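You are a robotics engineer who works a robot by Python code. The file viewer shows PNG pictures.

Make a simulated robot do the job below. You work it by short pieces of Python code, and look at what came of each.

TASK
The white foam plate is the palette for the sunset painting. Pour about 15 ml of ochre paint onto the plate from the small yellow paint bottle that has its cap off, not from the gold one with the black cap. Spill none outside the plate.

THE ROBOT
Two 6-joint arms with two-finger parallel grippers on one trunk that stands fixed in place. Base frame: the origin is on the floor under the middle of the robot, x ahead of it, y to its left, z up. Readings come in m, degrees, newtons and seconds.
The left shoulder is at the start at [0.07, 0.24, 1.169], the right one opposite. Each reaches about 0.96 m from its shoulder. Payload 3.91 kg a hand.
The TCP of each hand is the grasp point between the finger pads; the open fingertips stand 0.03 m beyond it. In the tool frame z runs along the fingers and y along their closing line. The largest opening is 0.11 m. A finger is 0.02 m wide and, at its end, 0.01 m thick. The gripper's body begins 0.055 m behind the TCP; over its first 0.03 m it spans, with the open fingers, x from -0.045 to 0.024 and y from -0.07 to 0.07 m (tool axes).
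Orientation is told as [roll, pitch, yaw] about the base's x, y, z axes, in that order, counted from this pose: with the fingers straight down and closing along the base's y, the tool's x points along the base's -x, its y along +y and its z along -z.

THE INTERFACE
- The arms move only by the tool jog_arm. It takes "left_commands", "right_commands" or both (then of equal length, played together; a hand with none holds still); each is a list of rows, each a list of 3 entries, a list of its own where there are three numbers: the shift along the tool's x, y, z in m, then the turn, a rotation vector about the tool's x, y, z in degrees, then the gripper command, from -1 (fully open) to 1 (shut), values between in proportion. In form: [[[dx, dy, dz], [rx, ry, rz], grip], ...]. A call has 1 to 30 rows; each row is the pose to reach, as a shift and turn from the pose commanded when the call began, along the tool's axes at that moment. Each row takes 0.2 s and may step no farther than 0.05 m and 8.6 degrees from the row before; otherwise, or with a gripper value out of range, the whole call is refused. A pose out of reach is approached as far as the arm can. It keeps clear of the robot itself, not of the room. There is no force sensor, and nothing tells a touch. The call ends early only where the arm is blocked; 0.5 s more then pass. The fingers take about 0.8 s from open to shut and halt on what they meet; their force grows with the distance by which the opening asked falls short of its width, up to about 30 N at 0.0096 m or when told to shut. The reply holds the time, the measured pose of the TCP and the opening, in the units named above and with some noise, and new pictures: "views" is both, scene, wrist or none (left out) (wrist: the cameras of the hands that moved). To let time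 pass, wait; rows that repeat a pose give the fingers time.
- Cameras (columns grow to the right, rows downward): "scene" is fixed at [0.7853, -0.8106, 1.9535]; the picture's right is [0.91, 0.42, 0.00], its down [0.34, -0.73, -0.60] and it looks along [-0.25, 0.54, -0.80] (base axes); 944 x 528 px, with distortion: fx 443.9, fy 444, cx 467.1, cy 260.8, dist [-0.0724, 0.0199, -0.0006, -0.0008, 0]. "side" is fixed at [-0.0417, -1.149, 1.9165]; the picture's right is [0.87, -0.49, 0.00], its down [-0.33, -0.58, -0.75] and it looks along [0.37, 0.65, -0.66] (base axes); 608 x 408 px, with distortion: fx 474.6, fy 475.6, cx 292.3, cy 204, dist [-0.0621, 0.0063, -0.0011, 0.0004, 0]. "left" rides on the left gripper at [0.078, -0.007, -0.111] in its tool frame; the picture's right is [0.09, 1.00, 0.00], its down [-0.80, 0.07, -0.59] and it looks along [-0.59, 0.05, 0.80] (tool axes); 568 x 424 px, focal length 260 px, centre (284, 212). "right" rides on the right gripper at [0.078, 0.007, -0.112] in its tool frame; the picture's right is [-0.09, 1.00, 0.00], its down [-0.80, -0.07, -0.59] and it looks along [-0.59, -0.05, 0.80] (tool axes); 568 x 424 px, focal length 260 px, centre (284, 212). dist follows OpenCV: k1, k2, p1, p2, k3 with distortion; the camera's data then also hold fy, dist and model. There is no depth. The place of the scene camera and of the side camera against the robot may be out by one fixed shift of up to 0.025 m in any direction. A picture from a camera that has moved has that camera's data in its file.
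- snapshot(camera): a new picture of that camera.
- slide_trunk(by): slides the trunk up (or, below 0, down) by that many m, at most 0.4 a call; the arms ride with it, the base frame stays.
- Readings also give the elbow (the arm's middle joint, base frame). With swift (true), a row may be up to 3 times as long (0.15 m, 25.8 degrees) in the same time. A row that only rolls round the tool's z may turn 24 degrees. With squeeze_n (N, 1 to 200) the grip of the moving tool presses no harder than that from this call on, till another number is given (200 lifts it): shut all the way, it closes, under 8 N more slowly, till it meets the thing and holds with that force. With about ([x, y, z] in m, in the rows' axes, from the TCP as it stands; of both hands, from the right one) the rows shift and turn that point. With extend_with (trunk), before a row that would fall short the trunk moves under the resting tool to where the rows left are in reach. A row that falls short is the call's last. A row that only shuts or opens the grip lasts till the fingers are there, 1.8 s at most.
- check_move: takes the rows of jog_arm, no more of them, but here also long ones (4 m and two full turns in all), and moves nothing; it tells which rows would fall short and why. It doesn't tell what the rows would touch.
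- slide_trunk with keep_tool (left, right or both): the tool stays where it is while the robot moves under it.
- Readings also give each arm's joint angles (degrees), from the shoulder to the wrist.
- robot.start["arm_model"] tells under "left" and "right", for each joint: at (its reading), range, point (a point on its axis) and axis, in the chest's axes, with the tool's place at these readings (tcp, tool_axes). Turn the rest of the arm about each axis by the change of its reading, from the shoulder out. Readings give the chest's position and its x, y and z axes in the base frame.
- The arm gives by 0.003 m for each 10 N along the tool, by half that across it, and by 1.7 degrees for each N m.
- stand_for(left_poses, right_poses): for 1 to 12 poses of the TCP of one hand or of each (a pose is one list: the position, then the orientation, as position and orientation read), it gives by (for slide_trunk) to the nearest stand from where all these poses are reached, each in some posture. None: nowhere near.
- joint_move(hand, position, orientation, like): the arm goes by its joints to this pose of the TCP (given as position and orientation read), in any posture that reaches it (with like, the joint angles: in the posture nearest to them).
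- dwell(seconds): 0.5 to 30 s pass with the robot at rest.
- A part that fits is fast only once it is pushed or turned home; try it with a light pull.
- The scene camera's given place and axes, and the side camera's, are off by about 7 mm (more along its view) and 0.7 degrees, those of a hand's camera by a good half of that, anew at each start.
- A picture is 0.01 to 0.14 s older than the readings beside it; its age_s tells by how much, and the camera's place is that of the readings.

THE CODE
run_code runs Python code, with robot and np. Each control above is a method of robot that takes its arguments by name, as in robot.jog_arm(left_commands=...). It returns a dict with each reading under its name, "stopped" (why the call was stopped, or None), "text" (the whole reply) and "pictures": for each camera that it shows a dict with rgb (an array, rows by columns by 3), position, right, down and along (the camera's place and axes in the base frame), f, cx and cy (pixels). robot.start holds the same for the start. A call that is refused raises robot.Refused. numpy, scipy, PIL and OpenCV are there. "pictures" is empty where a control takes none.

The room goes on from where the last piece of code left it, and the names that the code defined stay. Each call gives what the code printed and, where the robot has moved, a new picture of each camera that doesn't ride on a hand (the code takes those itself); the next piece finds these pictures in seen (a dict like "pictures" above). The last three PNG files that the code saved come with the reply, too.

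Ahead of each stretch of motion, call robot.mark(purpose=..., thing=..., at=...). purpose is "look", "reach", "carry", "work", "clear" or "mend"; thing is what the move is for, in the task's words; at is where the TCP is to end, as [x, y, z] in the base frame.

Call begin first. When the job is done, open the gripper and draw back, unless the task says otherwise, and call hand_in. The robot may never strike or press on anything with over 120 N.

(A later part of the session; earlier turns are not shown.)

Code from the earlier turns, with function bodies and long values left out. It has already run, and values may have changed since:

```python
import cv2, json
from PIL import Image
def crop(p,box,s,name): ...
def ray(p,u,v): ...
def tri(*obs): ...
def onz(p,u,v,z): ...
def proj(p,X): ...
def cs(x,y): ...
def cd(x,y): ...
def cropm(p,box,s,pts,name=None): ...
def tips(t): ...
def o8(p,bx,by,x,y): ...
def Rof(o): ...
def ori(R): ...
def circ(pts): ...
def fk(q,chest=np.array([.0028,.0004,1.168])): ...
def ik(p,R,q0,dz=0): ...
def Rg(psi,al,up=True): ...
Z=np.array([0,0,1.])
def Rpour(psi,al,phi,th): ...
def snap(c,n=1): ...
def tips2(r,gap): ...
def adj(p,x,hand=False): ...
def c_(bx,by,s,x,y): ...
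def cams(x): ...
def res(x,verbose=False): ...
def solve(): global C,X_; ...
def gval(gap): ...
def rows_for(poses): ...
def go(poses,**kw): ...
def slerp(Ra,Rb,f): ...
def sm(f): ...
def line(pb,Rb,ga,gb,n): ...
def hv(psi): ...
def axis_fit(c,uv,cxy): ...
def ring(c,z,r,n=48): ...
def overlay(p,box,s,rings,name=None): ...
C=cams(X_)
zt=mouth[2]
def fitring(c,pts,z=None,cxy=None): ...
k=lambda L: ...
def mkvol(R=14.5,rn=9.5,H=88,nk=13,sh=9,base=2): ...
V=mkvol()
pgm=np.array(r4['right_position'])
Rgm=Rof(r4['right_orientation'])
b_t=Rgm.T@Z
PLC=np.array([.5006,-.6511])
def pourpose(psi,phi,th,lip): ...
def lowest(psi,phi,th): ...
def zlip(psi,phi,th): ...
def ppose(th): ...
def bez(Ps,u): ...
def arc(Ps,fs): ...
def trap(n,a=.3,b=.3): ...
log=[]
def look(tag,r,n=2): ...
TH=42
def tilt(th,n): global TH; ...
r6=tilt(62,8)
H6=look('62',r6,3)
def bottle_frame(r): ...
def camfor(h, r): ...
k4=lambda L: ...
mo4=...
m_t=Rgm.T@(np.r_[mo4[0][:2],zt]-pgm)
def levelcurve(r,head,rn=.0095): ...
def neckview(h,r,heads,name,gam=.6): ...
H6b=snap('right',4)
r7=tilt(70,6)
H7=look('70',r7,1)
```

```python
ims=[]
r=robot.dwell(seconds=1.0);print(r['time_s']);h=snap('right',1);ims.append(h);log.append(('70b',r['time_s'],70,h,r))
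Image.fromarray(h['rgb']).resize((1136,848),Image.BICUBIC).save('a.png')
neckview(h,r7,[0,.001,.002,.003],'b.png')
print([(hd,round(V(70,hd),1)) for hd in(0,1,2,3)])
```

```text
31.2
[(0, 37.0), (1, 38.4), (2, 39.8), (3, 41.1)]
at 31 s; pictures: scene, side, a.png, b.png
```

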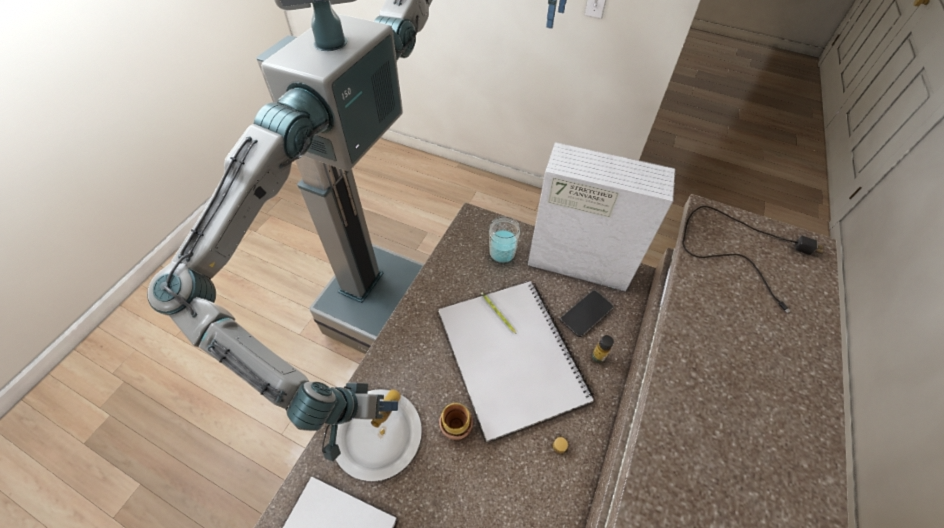

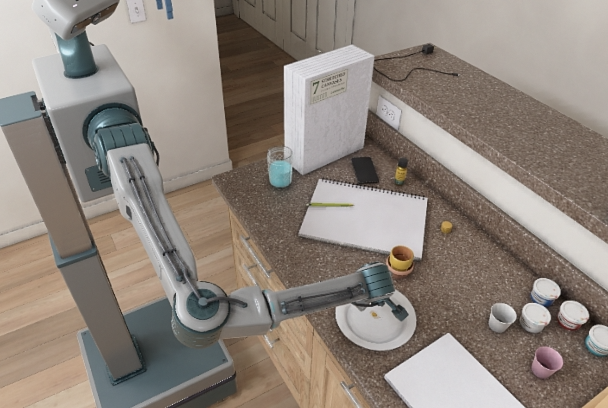

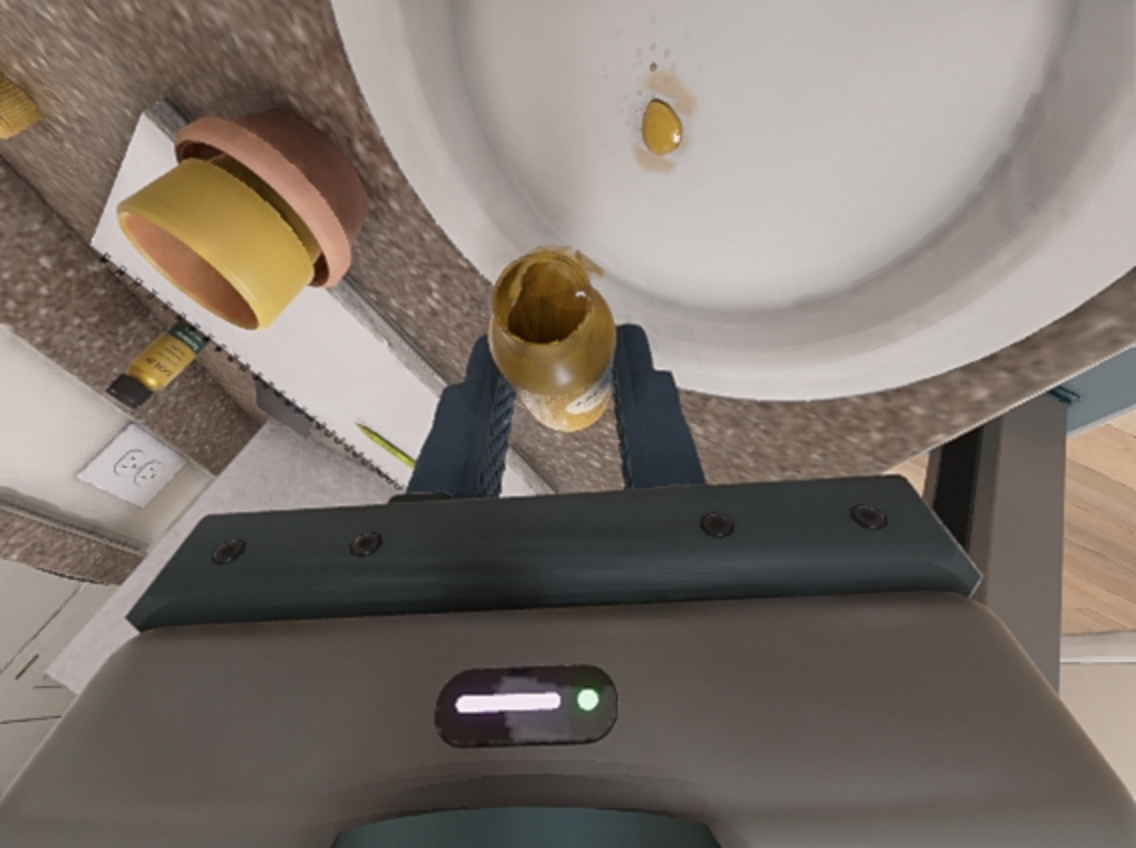

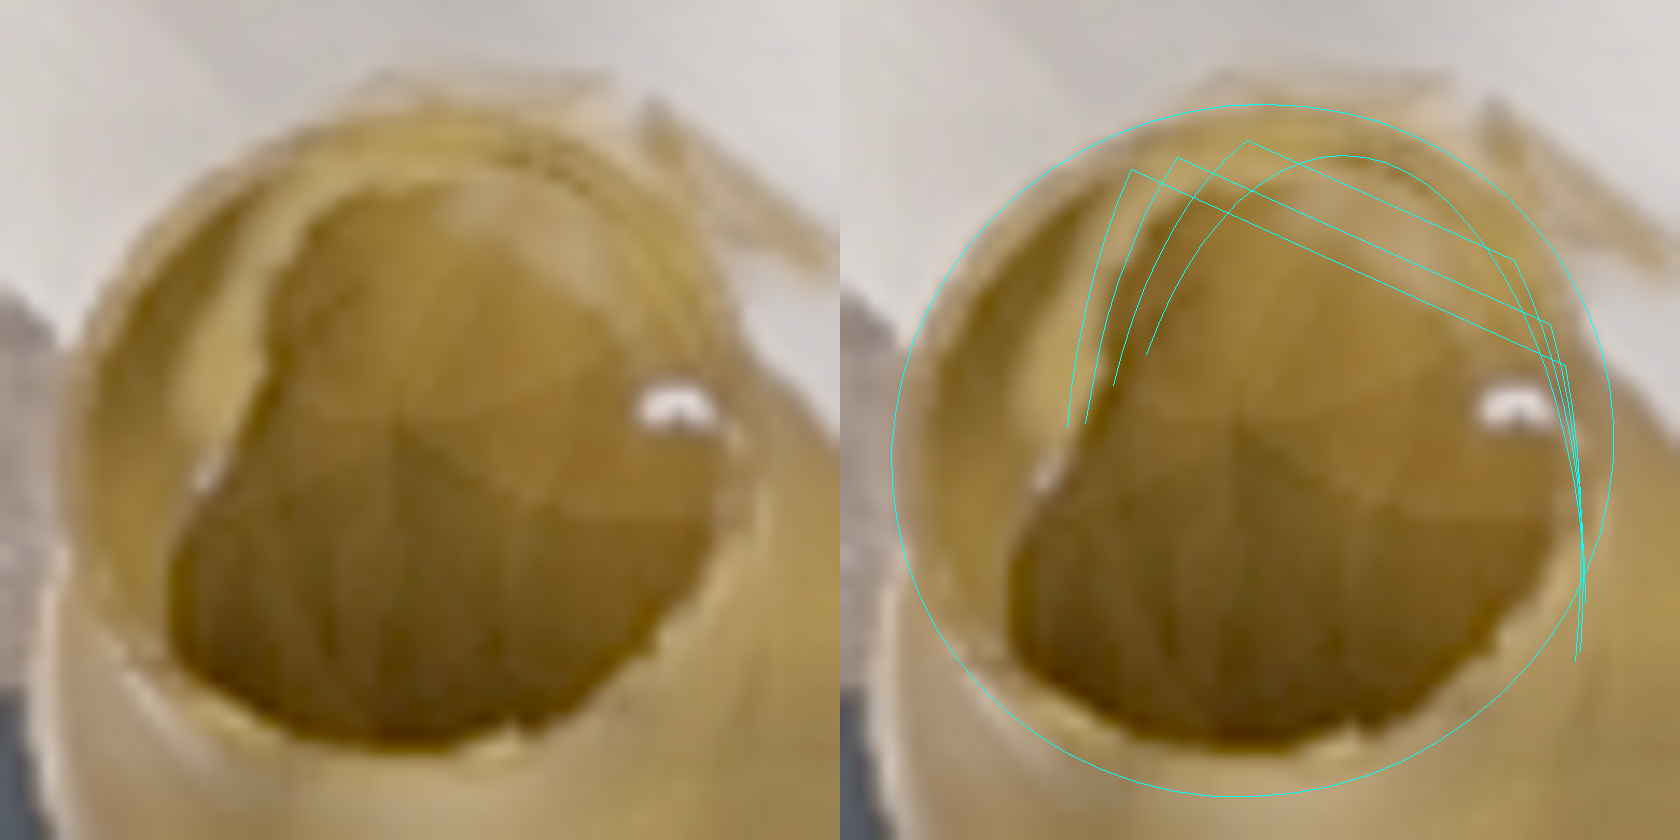

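```python
r8=tilt(77,6)
seq=[]
h=snap('right',1);seq.append((r8['time_s'],h))
for i in range(2):
    r=robot.dwell(seconds=1.0);h=snap('right',1);seq.append((r['time_s'],h))
print([t for t,_ in seq])
def strip(seq,name):
    W=Image.new('RGB',(660*len(seq),600))
    for i,(t,h) in enumerate(seq): W.paste(Image.fromarray(h['rgb']).crop((220,0,440,200)).resize((660,600),Image.BICUBIC),(660*i,0))
    W.save(name)
strip(seq,'a.png');neckview(h,r8,[.002,.004,.006],'b.png');seq77=seq
```

```text
t 34.9 stopped None pos [0.4952, -0.6074, 0.9816] err [ 0.0001  0.0002 -0.0003] [ 0.08 -0.05  0.11] gap 0.0298 q [-2.7, 69.7, 0.0, 77.8, 111.2, -72.2, -128.1] chest 1.3189
[34.9, 36.0, 37.1]
at 37 s; pictures: scene, side, a.png, b.png
```

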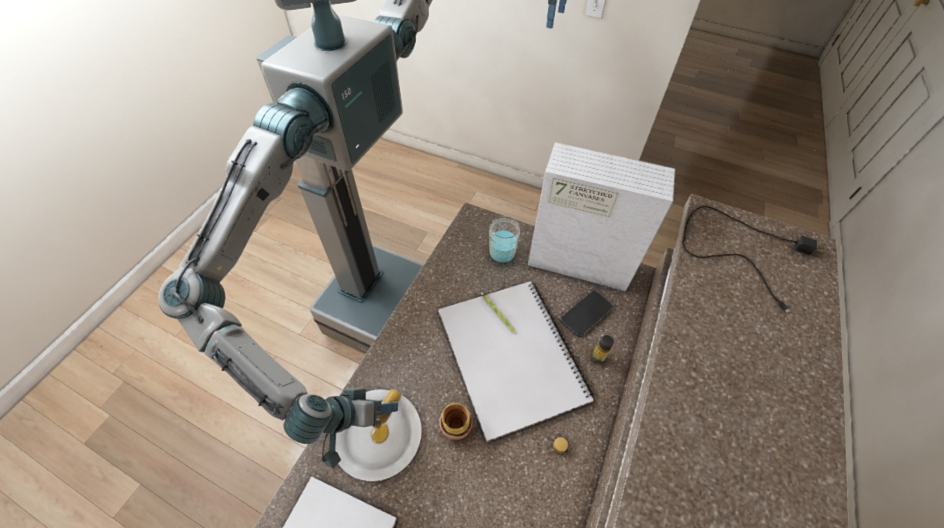

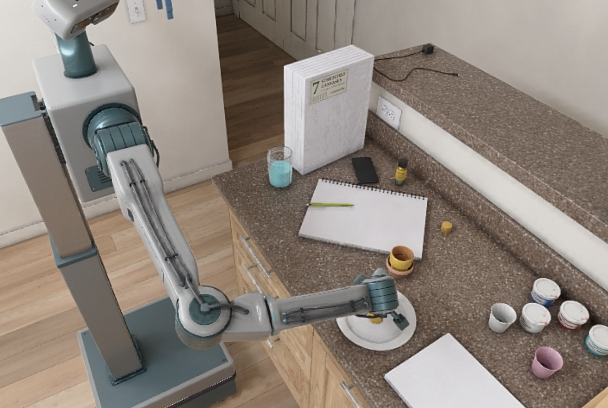

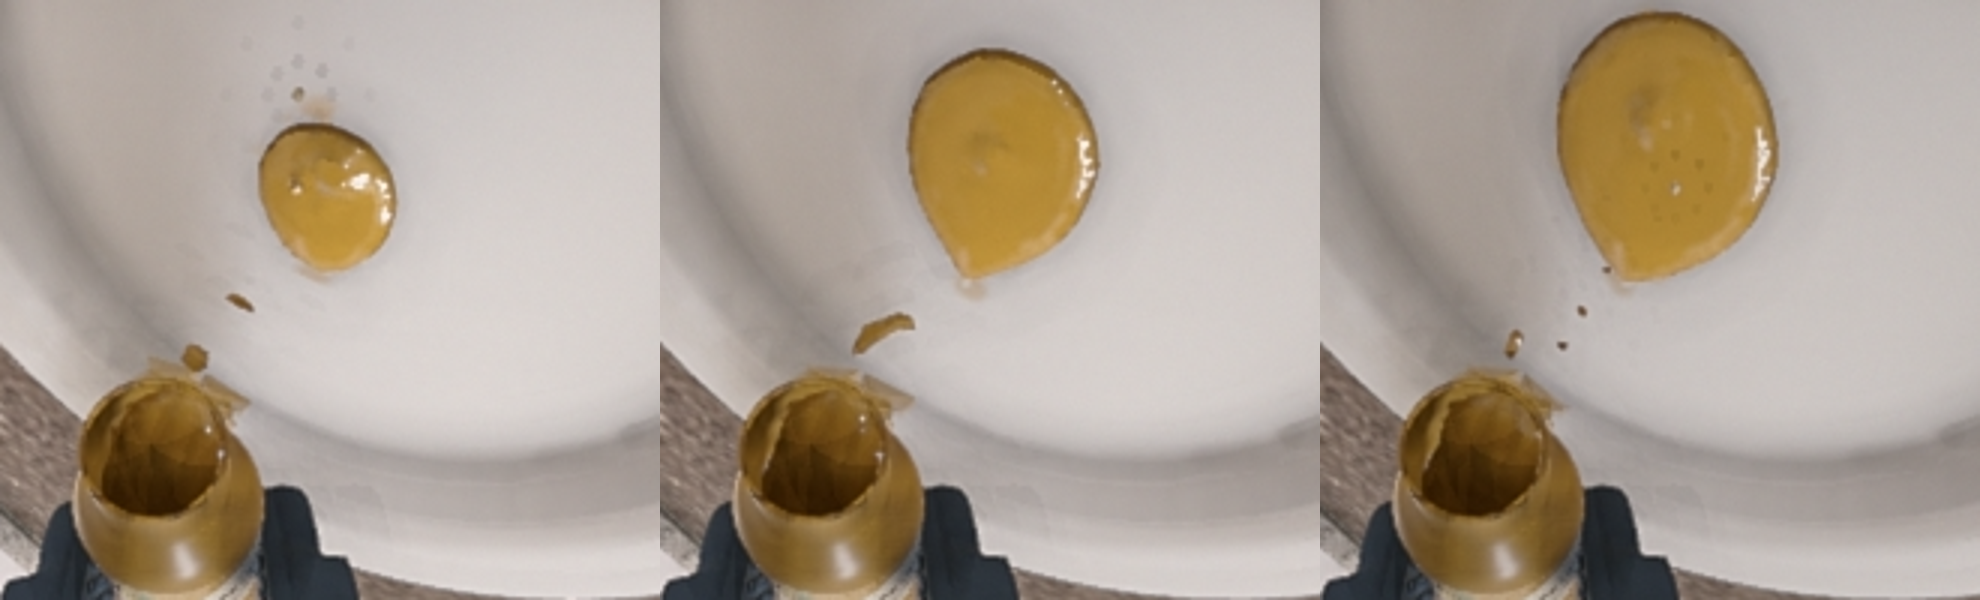

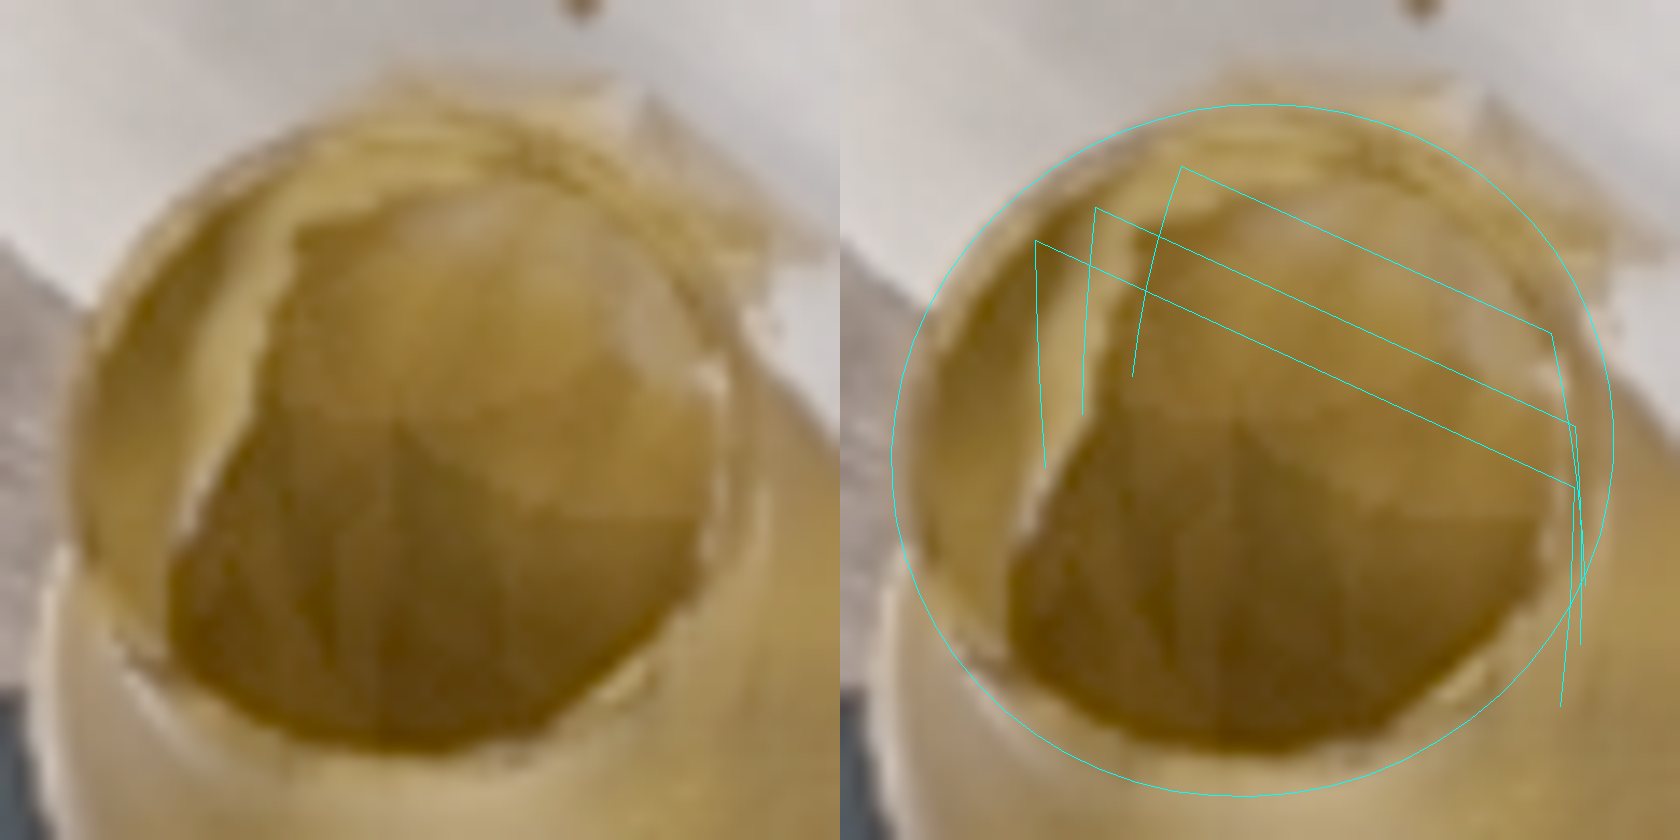

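```python
def pmask(h):
    hsv=cv2.cvtColor(h['rgb'],cv2.COLOR_RGB2HSV)
    return ((hsv[...,1]>105)&(hsv[...,0]>10)&(hsv[...,0]<35)).astype(np.uint8)
def topview(c,z=.913,half=.11,res=.0005):
    g=np.arange(-half,half,res);X,Y=np.meshgrid(PLC[0]+g,PLC[1]-g)
    Pw=np.c_[X.ravel(),Y.ravel(),np.full(X.size,z)]-np.array(c['position'])
    x,y,w=Pw@c['right'],Pw@c['down'],Pw@c['along'];w=np.maximum(w,1e-3);x=x/w;y=y/w
    if 'dist' in c:
        k1,k2,p1_,p2_,_=c['dist'];r2=x*x+y*y;f=1+k1*r2+k2*r2*r2
        x,y=x*f+2*p1_*x*y+p2_*(r2+2*x*x),y*f+p1_*(r2+2*y*y)+2*p2_*x*y
    u=(c['cx']+c['f']*x).reshape(X.shape).astype(np.float32);v=(c['cy']+c.get('fy',c['f'])*y).reshape(X.shape).astype(np.float32)
    return cv2.remap(c['rgb'],u,v,cv2.INTER_LINEAR)
def area(c,z=.913):
    tv=topview(c,z);m=pmask({'rgb':tv});n,lab,st,cen=cv2.connectedComponentsWithStats(m)
    i=lab[200:220,225:245];i=np.bincount(i[i>0]).argmax();mm=(lab==i).astype(np.uint8)
    cn=max(cv2.findContours(mm,cv2.RETR_EXTERNAL,cv2.CHAIN_APPROX_NONE)[0],key=cv2.contourArea);f=np.zeros_like(mm);cv2.drawContours(f,[cn],-1,1,-1)
    return f.sum()*.0025,tv,cen[i]
r=robot.dwell(seconds=0.5);h=snap('right',1);seq77.append((r['time_s'],h));sc=snap('scene',1)
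tv=[]
for t_,h_ in seq77:
    a,im,cen=area(camfor(h_,r8));tv.append(im);print(t_,round(a,2),'cm2',cen)
s_=dict(C['S']);s_['rgb']=sc['rgb'];tv.append(topview(s_))
Image.fromarray(np.hstack(tv[1:])).save('a.png');neckview(h,r8,[.001,.002,.004],'b.png')
Image.fromarray(h['rgb']).crop((220,0,440,200)).resize((1100,1000),Image.BICUBIC).save('c.png')
print([(hd,round(V(77,hd),1)) for hd in(0,1,2,3,4,5)])
```

```text
34.9 4.59 cm2 [232.3554 188.3007]
36.0 8.96 cm2 [230.9699 199.7296]
37.1 11.87 cm2 [230.9912 203.5154]
39.8 15.59 cm2 [231.2678 206.0528]
[(0, 27.4), (1, 29.6), (2, 31.6), (3, 33.7), (4, 35.7), (5, 37.6)]
at 40 s; pictures: scene, side, a.png, b.png, c.png
```

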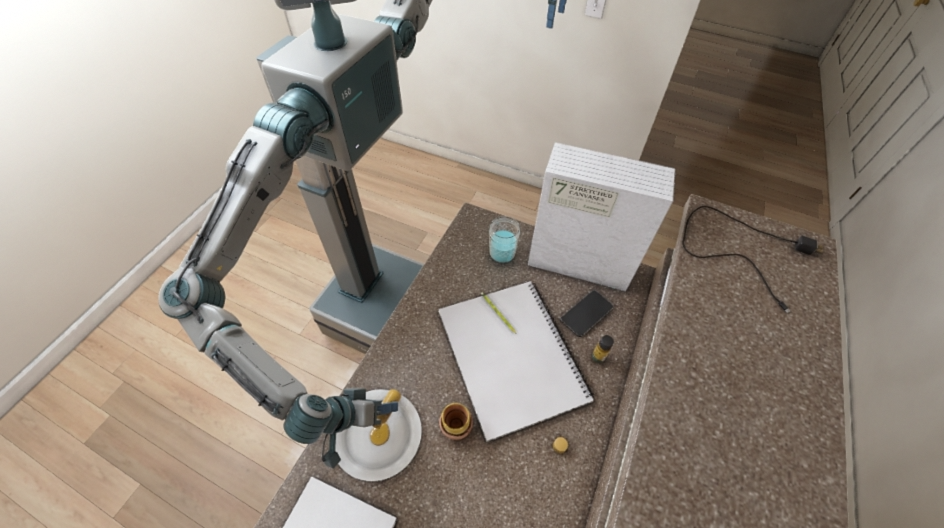

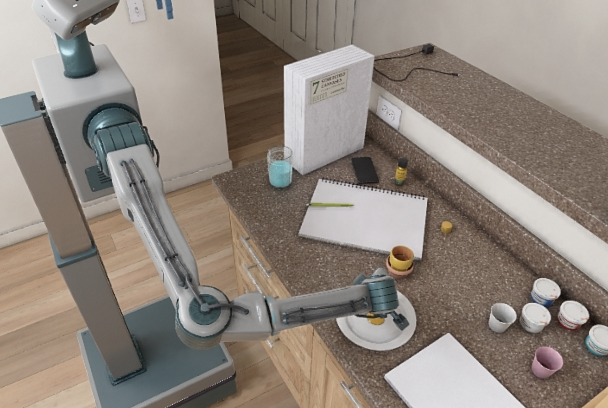

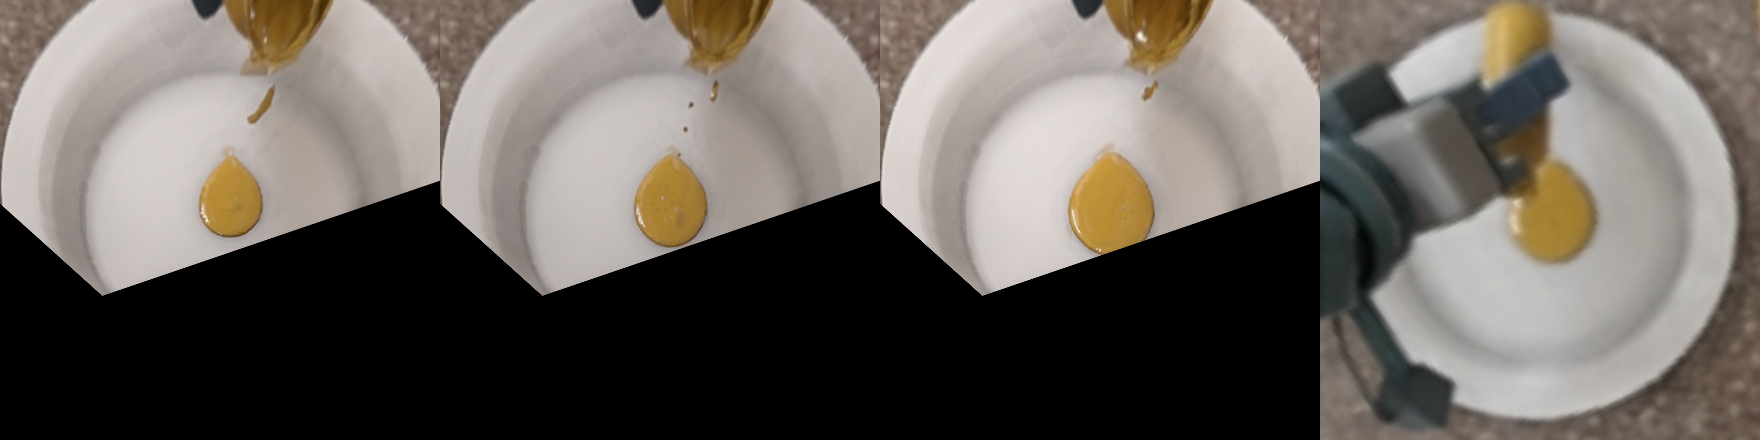

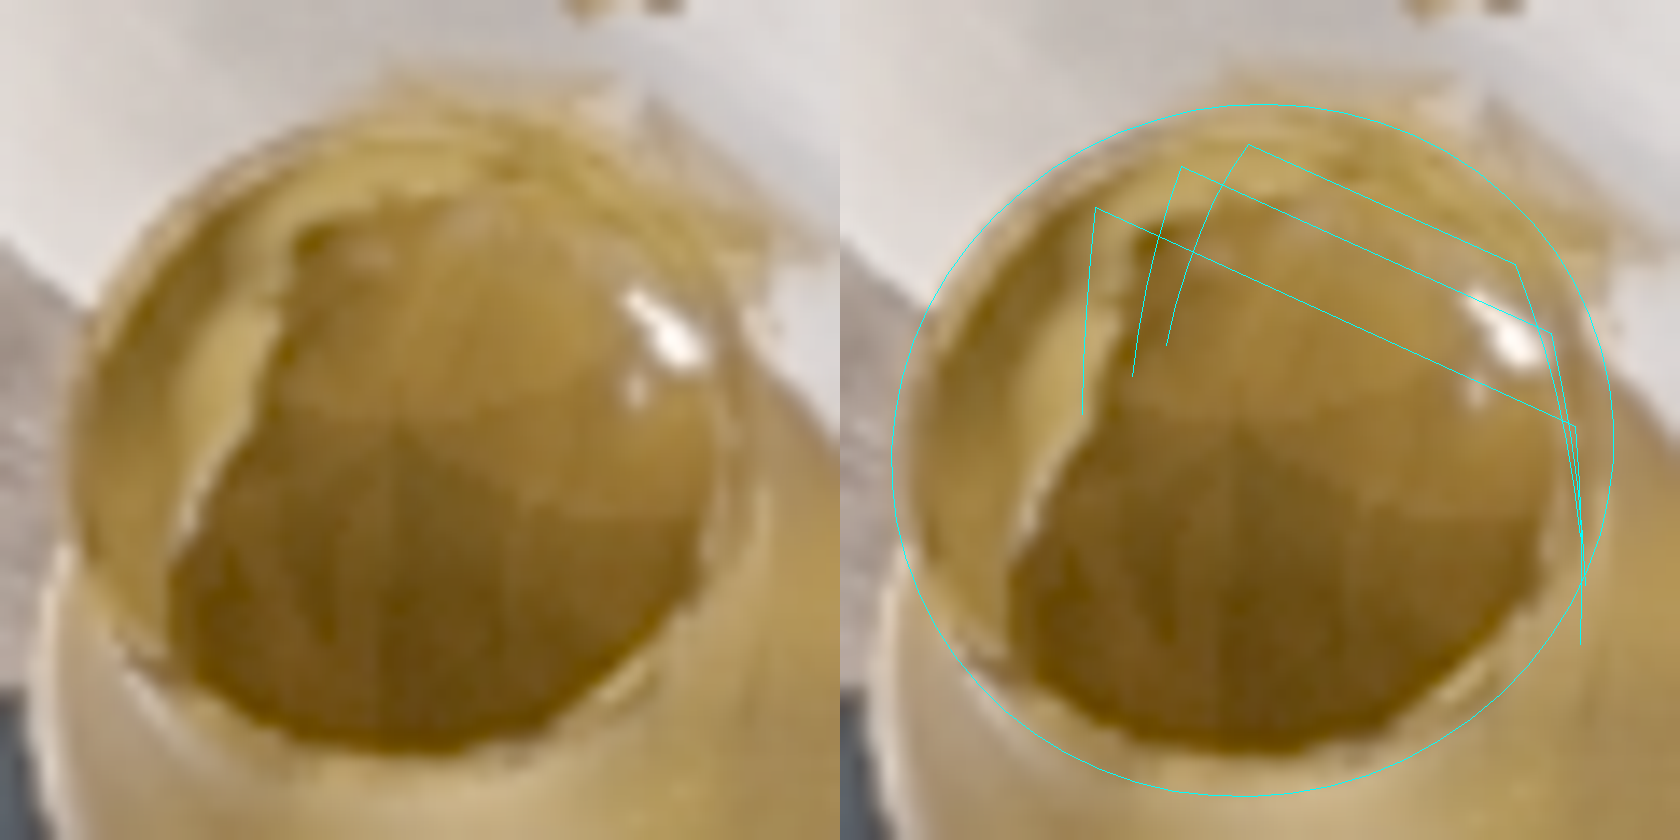

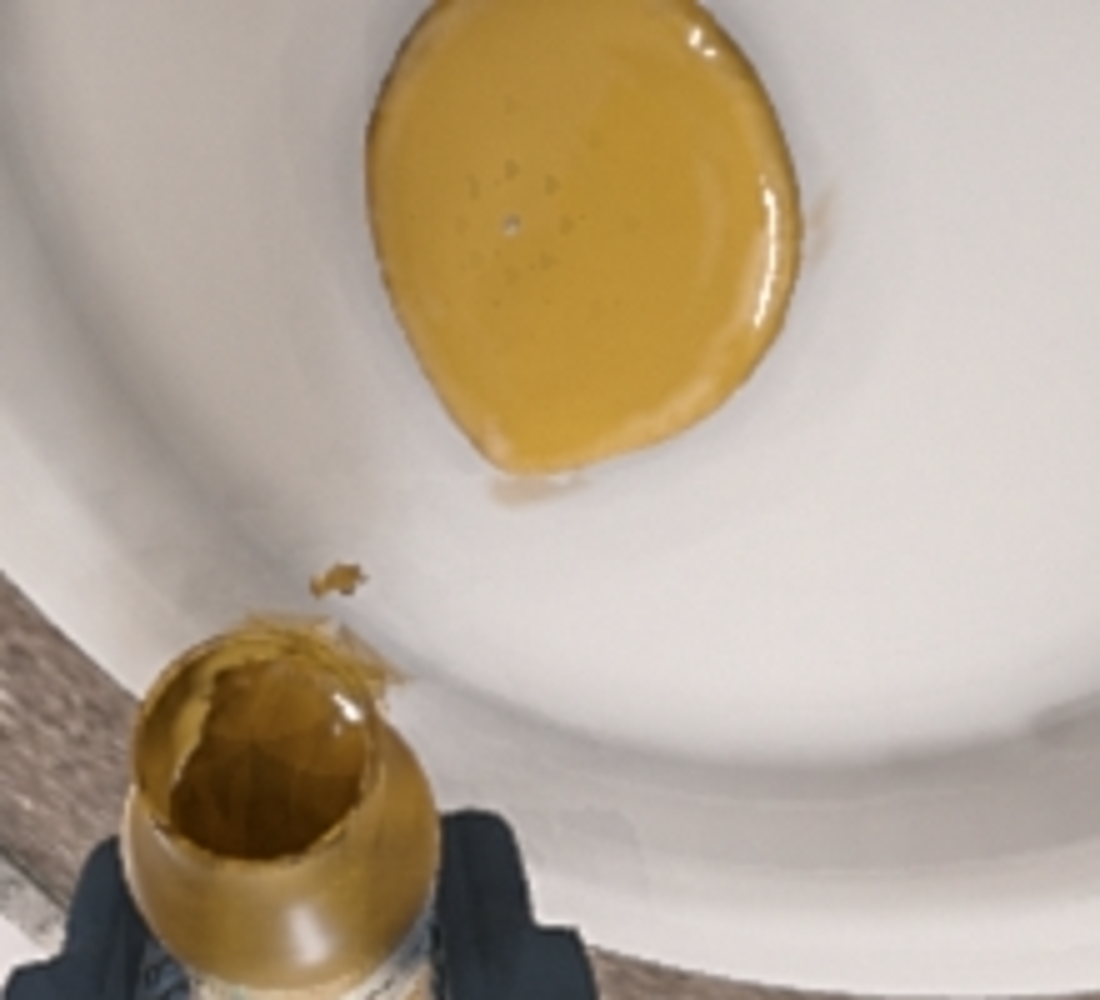

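```python
def area2(h,r,sc):
    a,tv,cen=area(camfor(h,r));s_=dict(C['S']);s_['rgb']=sc['rgb'];a2,tv2,_=area(s_)
    return a,a2,np.hstack([tv,tv2])
rec=[]
for dt in(.5,2.5,2.5):
    r=robot.dwell(seconds=dt);h=snap('right',1);sc=snap('scene',1);rec.append((r['time_s'],h,sc,r8))
ims=[]
for t_,h,sc,rr in rec:
    a,a2,im=area2(h,rr,sc);print(t_,round(a,2),round(a2,2));ims.append(im)
Image.fromarray(np.vstack(ims)).save('a.png');neckview(h,r8,[.001,.002,.004],'b.png')
```

```text
42.5 17.12 20.01
45.3 18.74 21.55
48.0 19.15 22.54
at 48 s; pictures: scene, side, a.png, b.png
```

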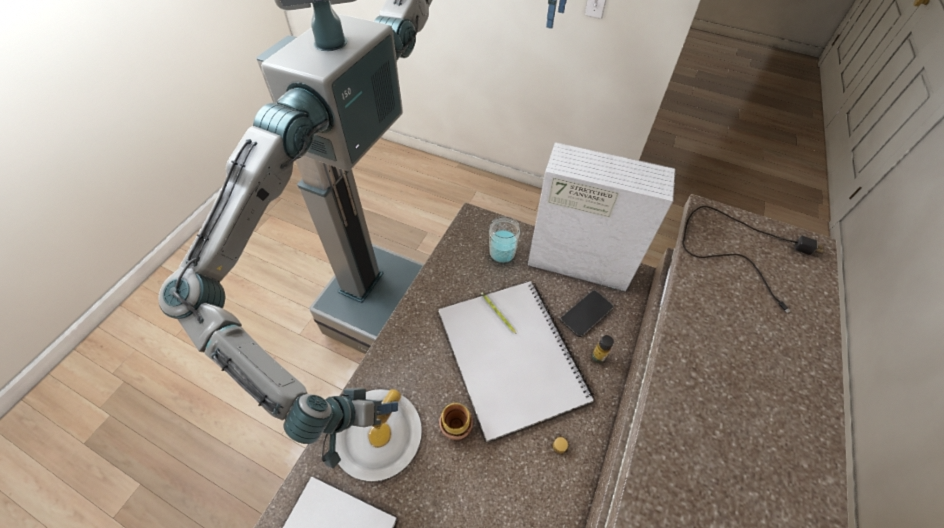

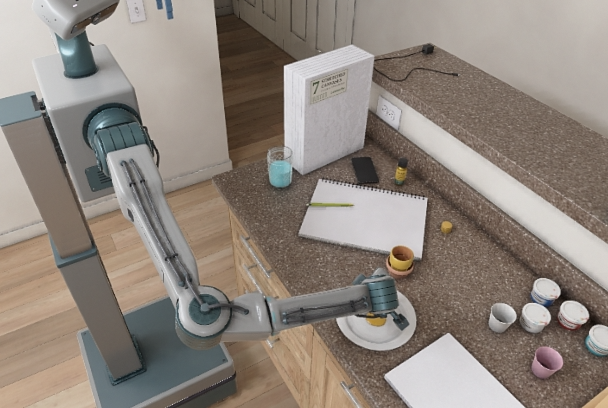

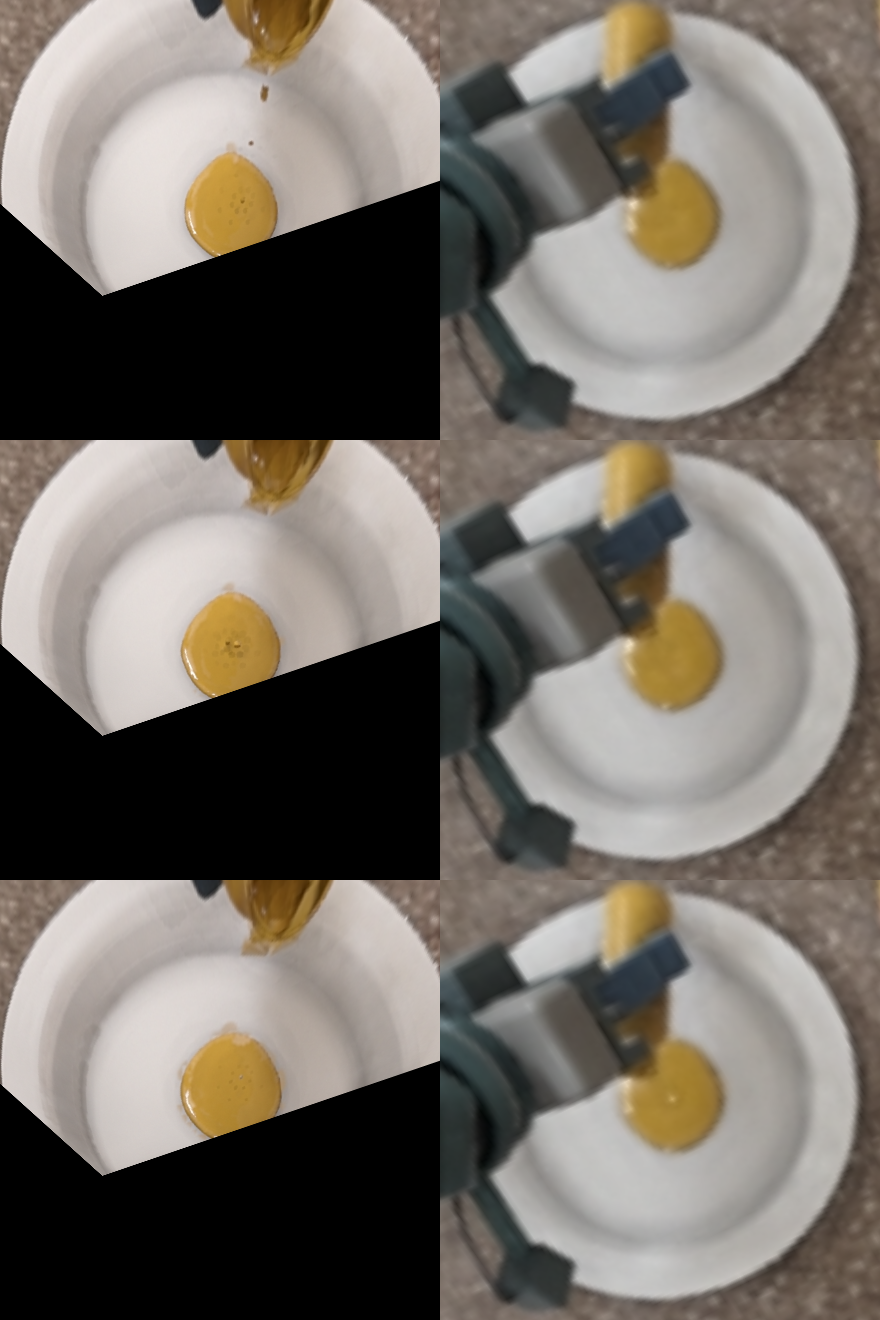

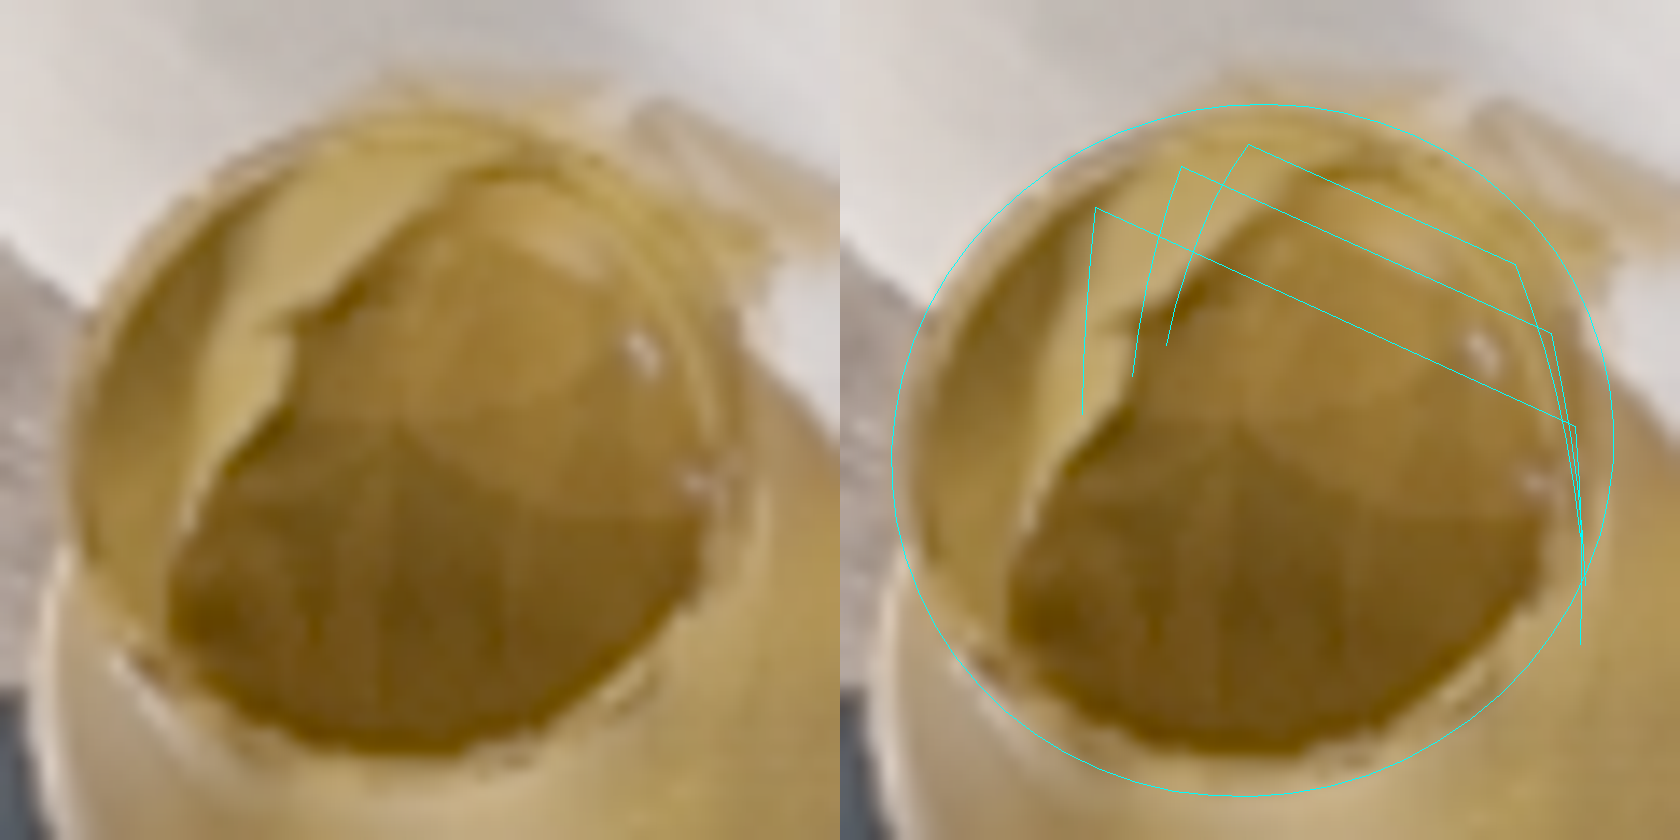

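```python
def area3(h,r,sc,z=.914):
    tv=topview(camfor(h,r),z);s_=dict(C['S']);s_['rgb']=sc['rgb'];tv2=topview(s_,z)
    valid=cv2.erode((tv.sum(2)>0).astype(np.uint8),np.ones((5,5),np.uint8))>0
    im=np.where(valid[...,None],tv,tv2);m=pmask({'rgb':im});m[:120]=0;m=cv2.morphologyEx(m,cv2.MORPH_OPEN,np.ones((3,3),np.uint8))
    n,lab,st,cen=cv2.connectedComponentsWithStats(m);i=lab[200:220,225:245];i=np.bincount(i[i>0]).argmax()
    cn=max(cv2.findContours((lab==i).astype(np.uint8),cv2.RETR_EXTERNAL,cv2.CHAIN_APPROX_NONE)[0],key=cv2.contourArea)
    f=np.zeros_like(m);cv2.drawContours(f,[cv2.convexHull(cn)],-1,1,-1)
    return f.sum()*.0025,im
print([round(area3(h_,rr,sc_)[0],1) for _,h_,sc_,rr in rec])
r9=tilt(81.5,4);print('tilt',np.degrees(np.arccos((Rof(r9['right_orientation'])@b_t)[2])))
rec2=[]
for dt in(1.5,1.5,1.5):
    r=robot.dwell(seconds=dt);h=snap('right',1);sc=snap('scene',1);rec2.append((r['time_s'],h,sc,r9))
ims=[]
for t_,h,sc,rr in rec2:
    a,im=area3(h,rr,sc);print(t_,round(a,2));ims.append(im)
Image.fromarray(np.hstack(ims)).save('a.png');neckview(h,r9,[.001,.002,.004],'b.png')
Image.fromarray(h['rgb']).crop((220,0,440,200)).resize((1100,1000),Image.BICUBIC).save('c.png')
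print([(hd,round(V(81.5,hd),1)) for hd in(0,1,2,3,4,5)])
```

```text
[np.float64(18.9), np.float64(20.7), np.float64(21.5)]
t 51.4 stopped None pos [0.4948, -0.6101, 0.9803] err [-0.0004 -0.0011 -0.0009] [-0.07  0.21  0.21] gap 0.0298 q [-0.2, 67.6, 0.0, 74.3, 113.3, -76.1, -129.3] chest 1.3189
tilt 81.41853443874076
53.0 26.22
54.7 30.42
56.5 32.96
[(0, 19.3), (1, 21.4), (2, 23.6), (3, 25.9), (4, 28.1), (5, 30.4)]
at 57 s; pictures: scene, side, a.png, b.png, c.png
```

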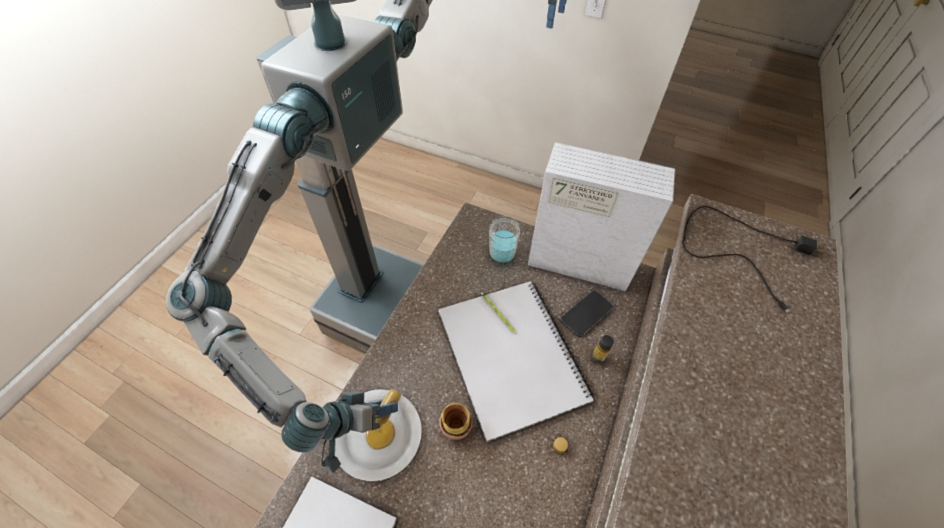

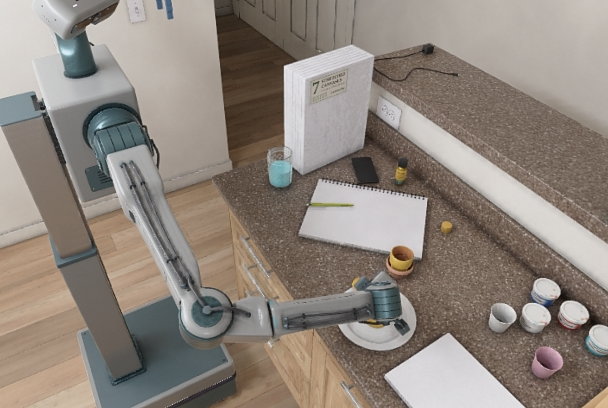

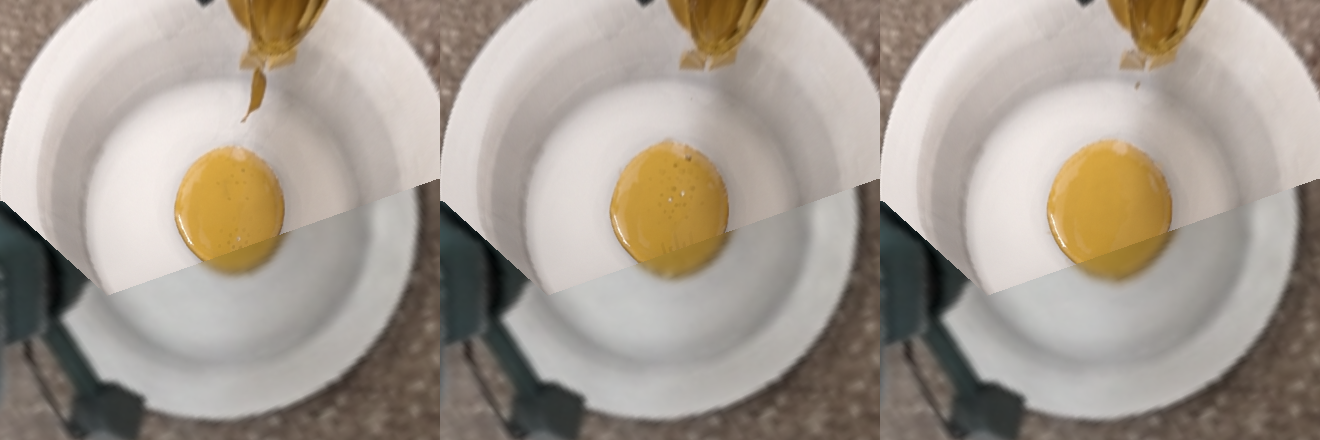

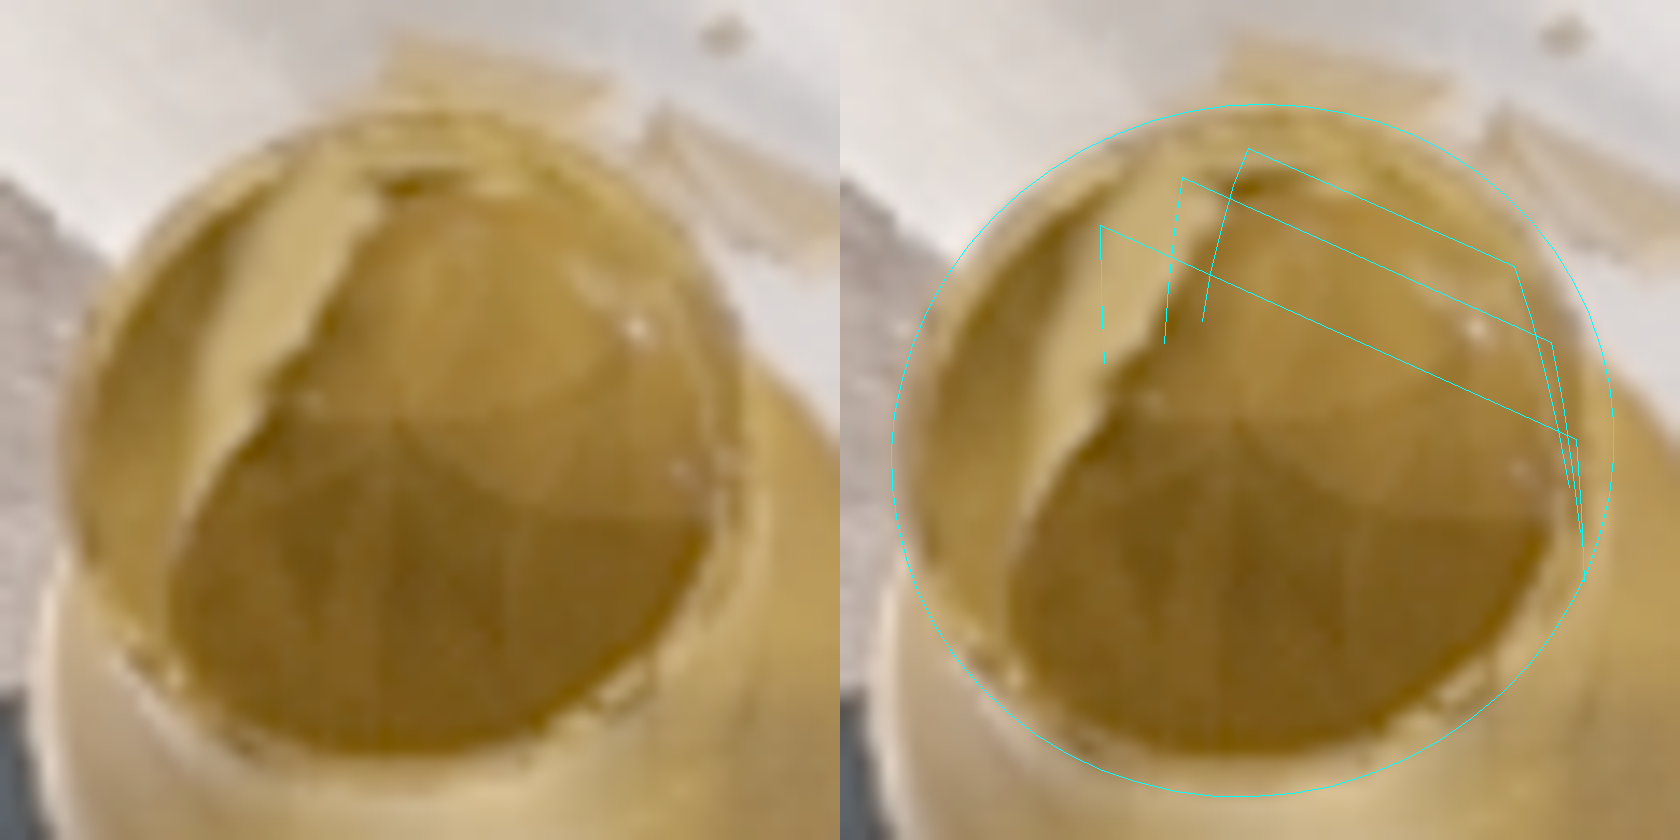

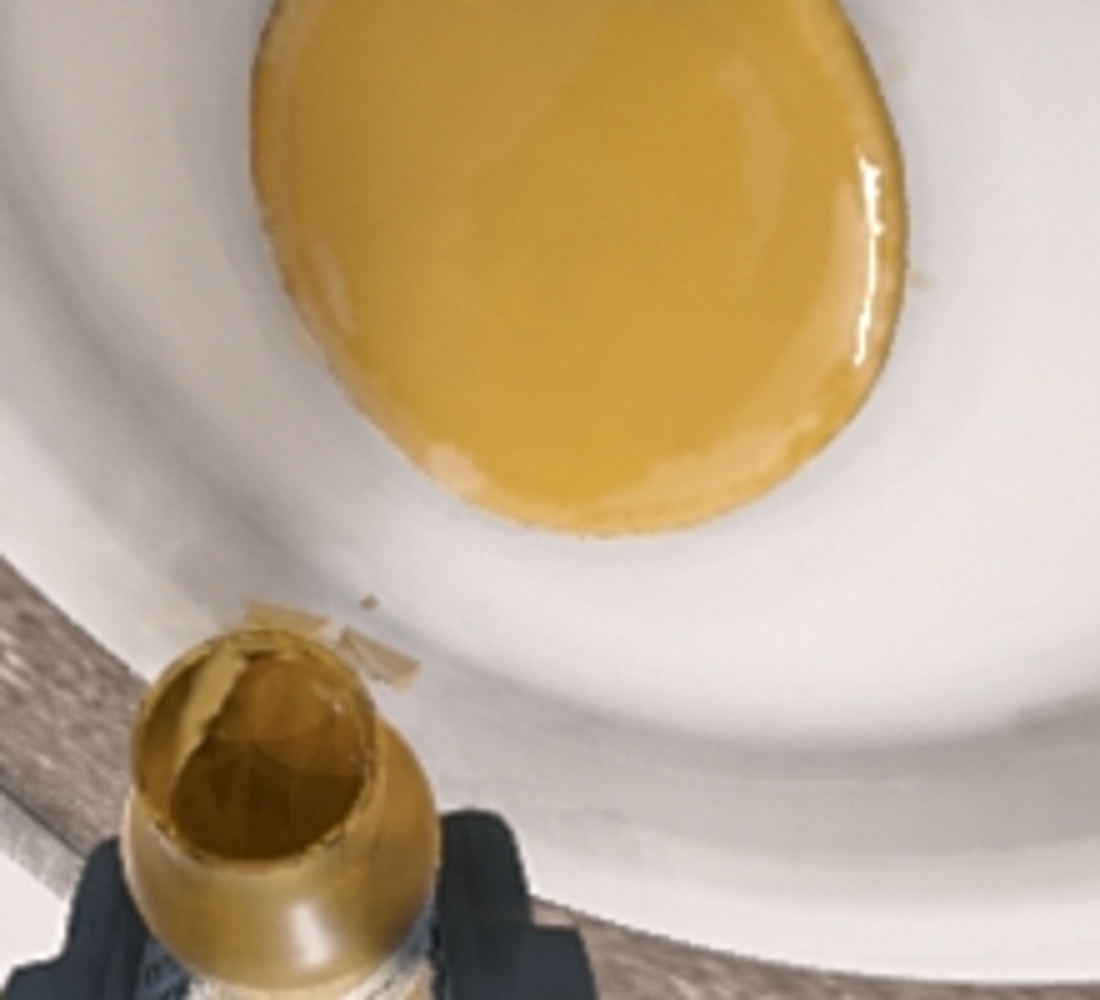

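```python
for i in range(5):
    r=robot.dwell(seconds=.5 if i==0 else 1.5);h=snap('right',1);sc=snap('scene',1);rec2.append((r['time_s'],h,sc,r9))
    a,im=area3(h,r9,sc);print(r['time_s'],round(a,2))
    if a>38.5:break
Image.fromarray(im).resize((880,880)).save('a.png');neckview(h,r9,[.001,.002,.004],'b.png')
```

```text
59.2 36.0
61.0 37.84
62.8 39.1
at 63 s; pictures: scene, side, a.png, b.png
```

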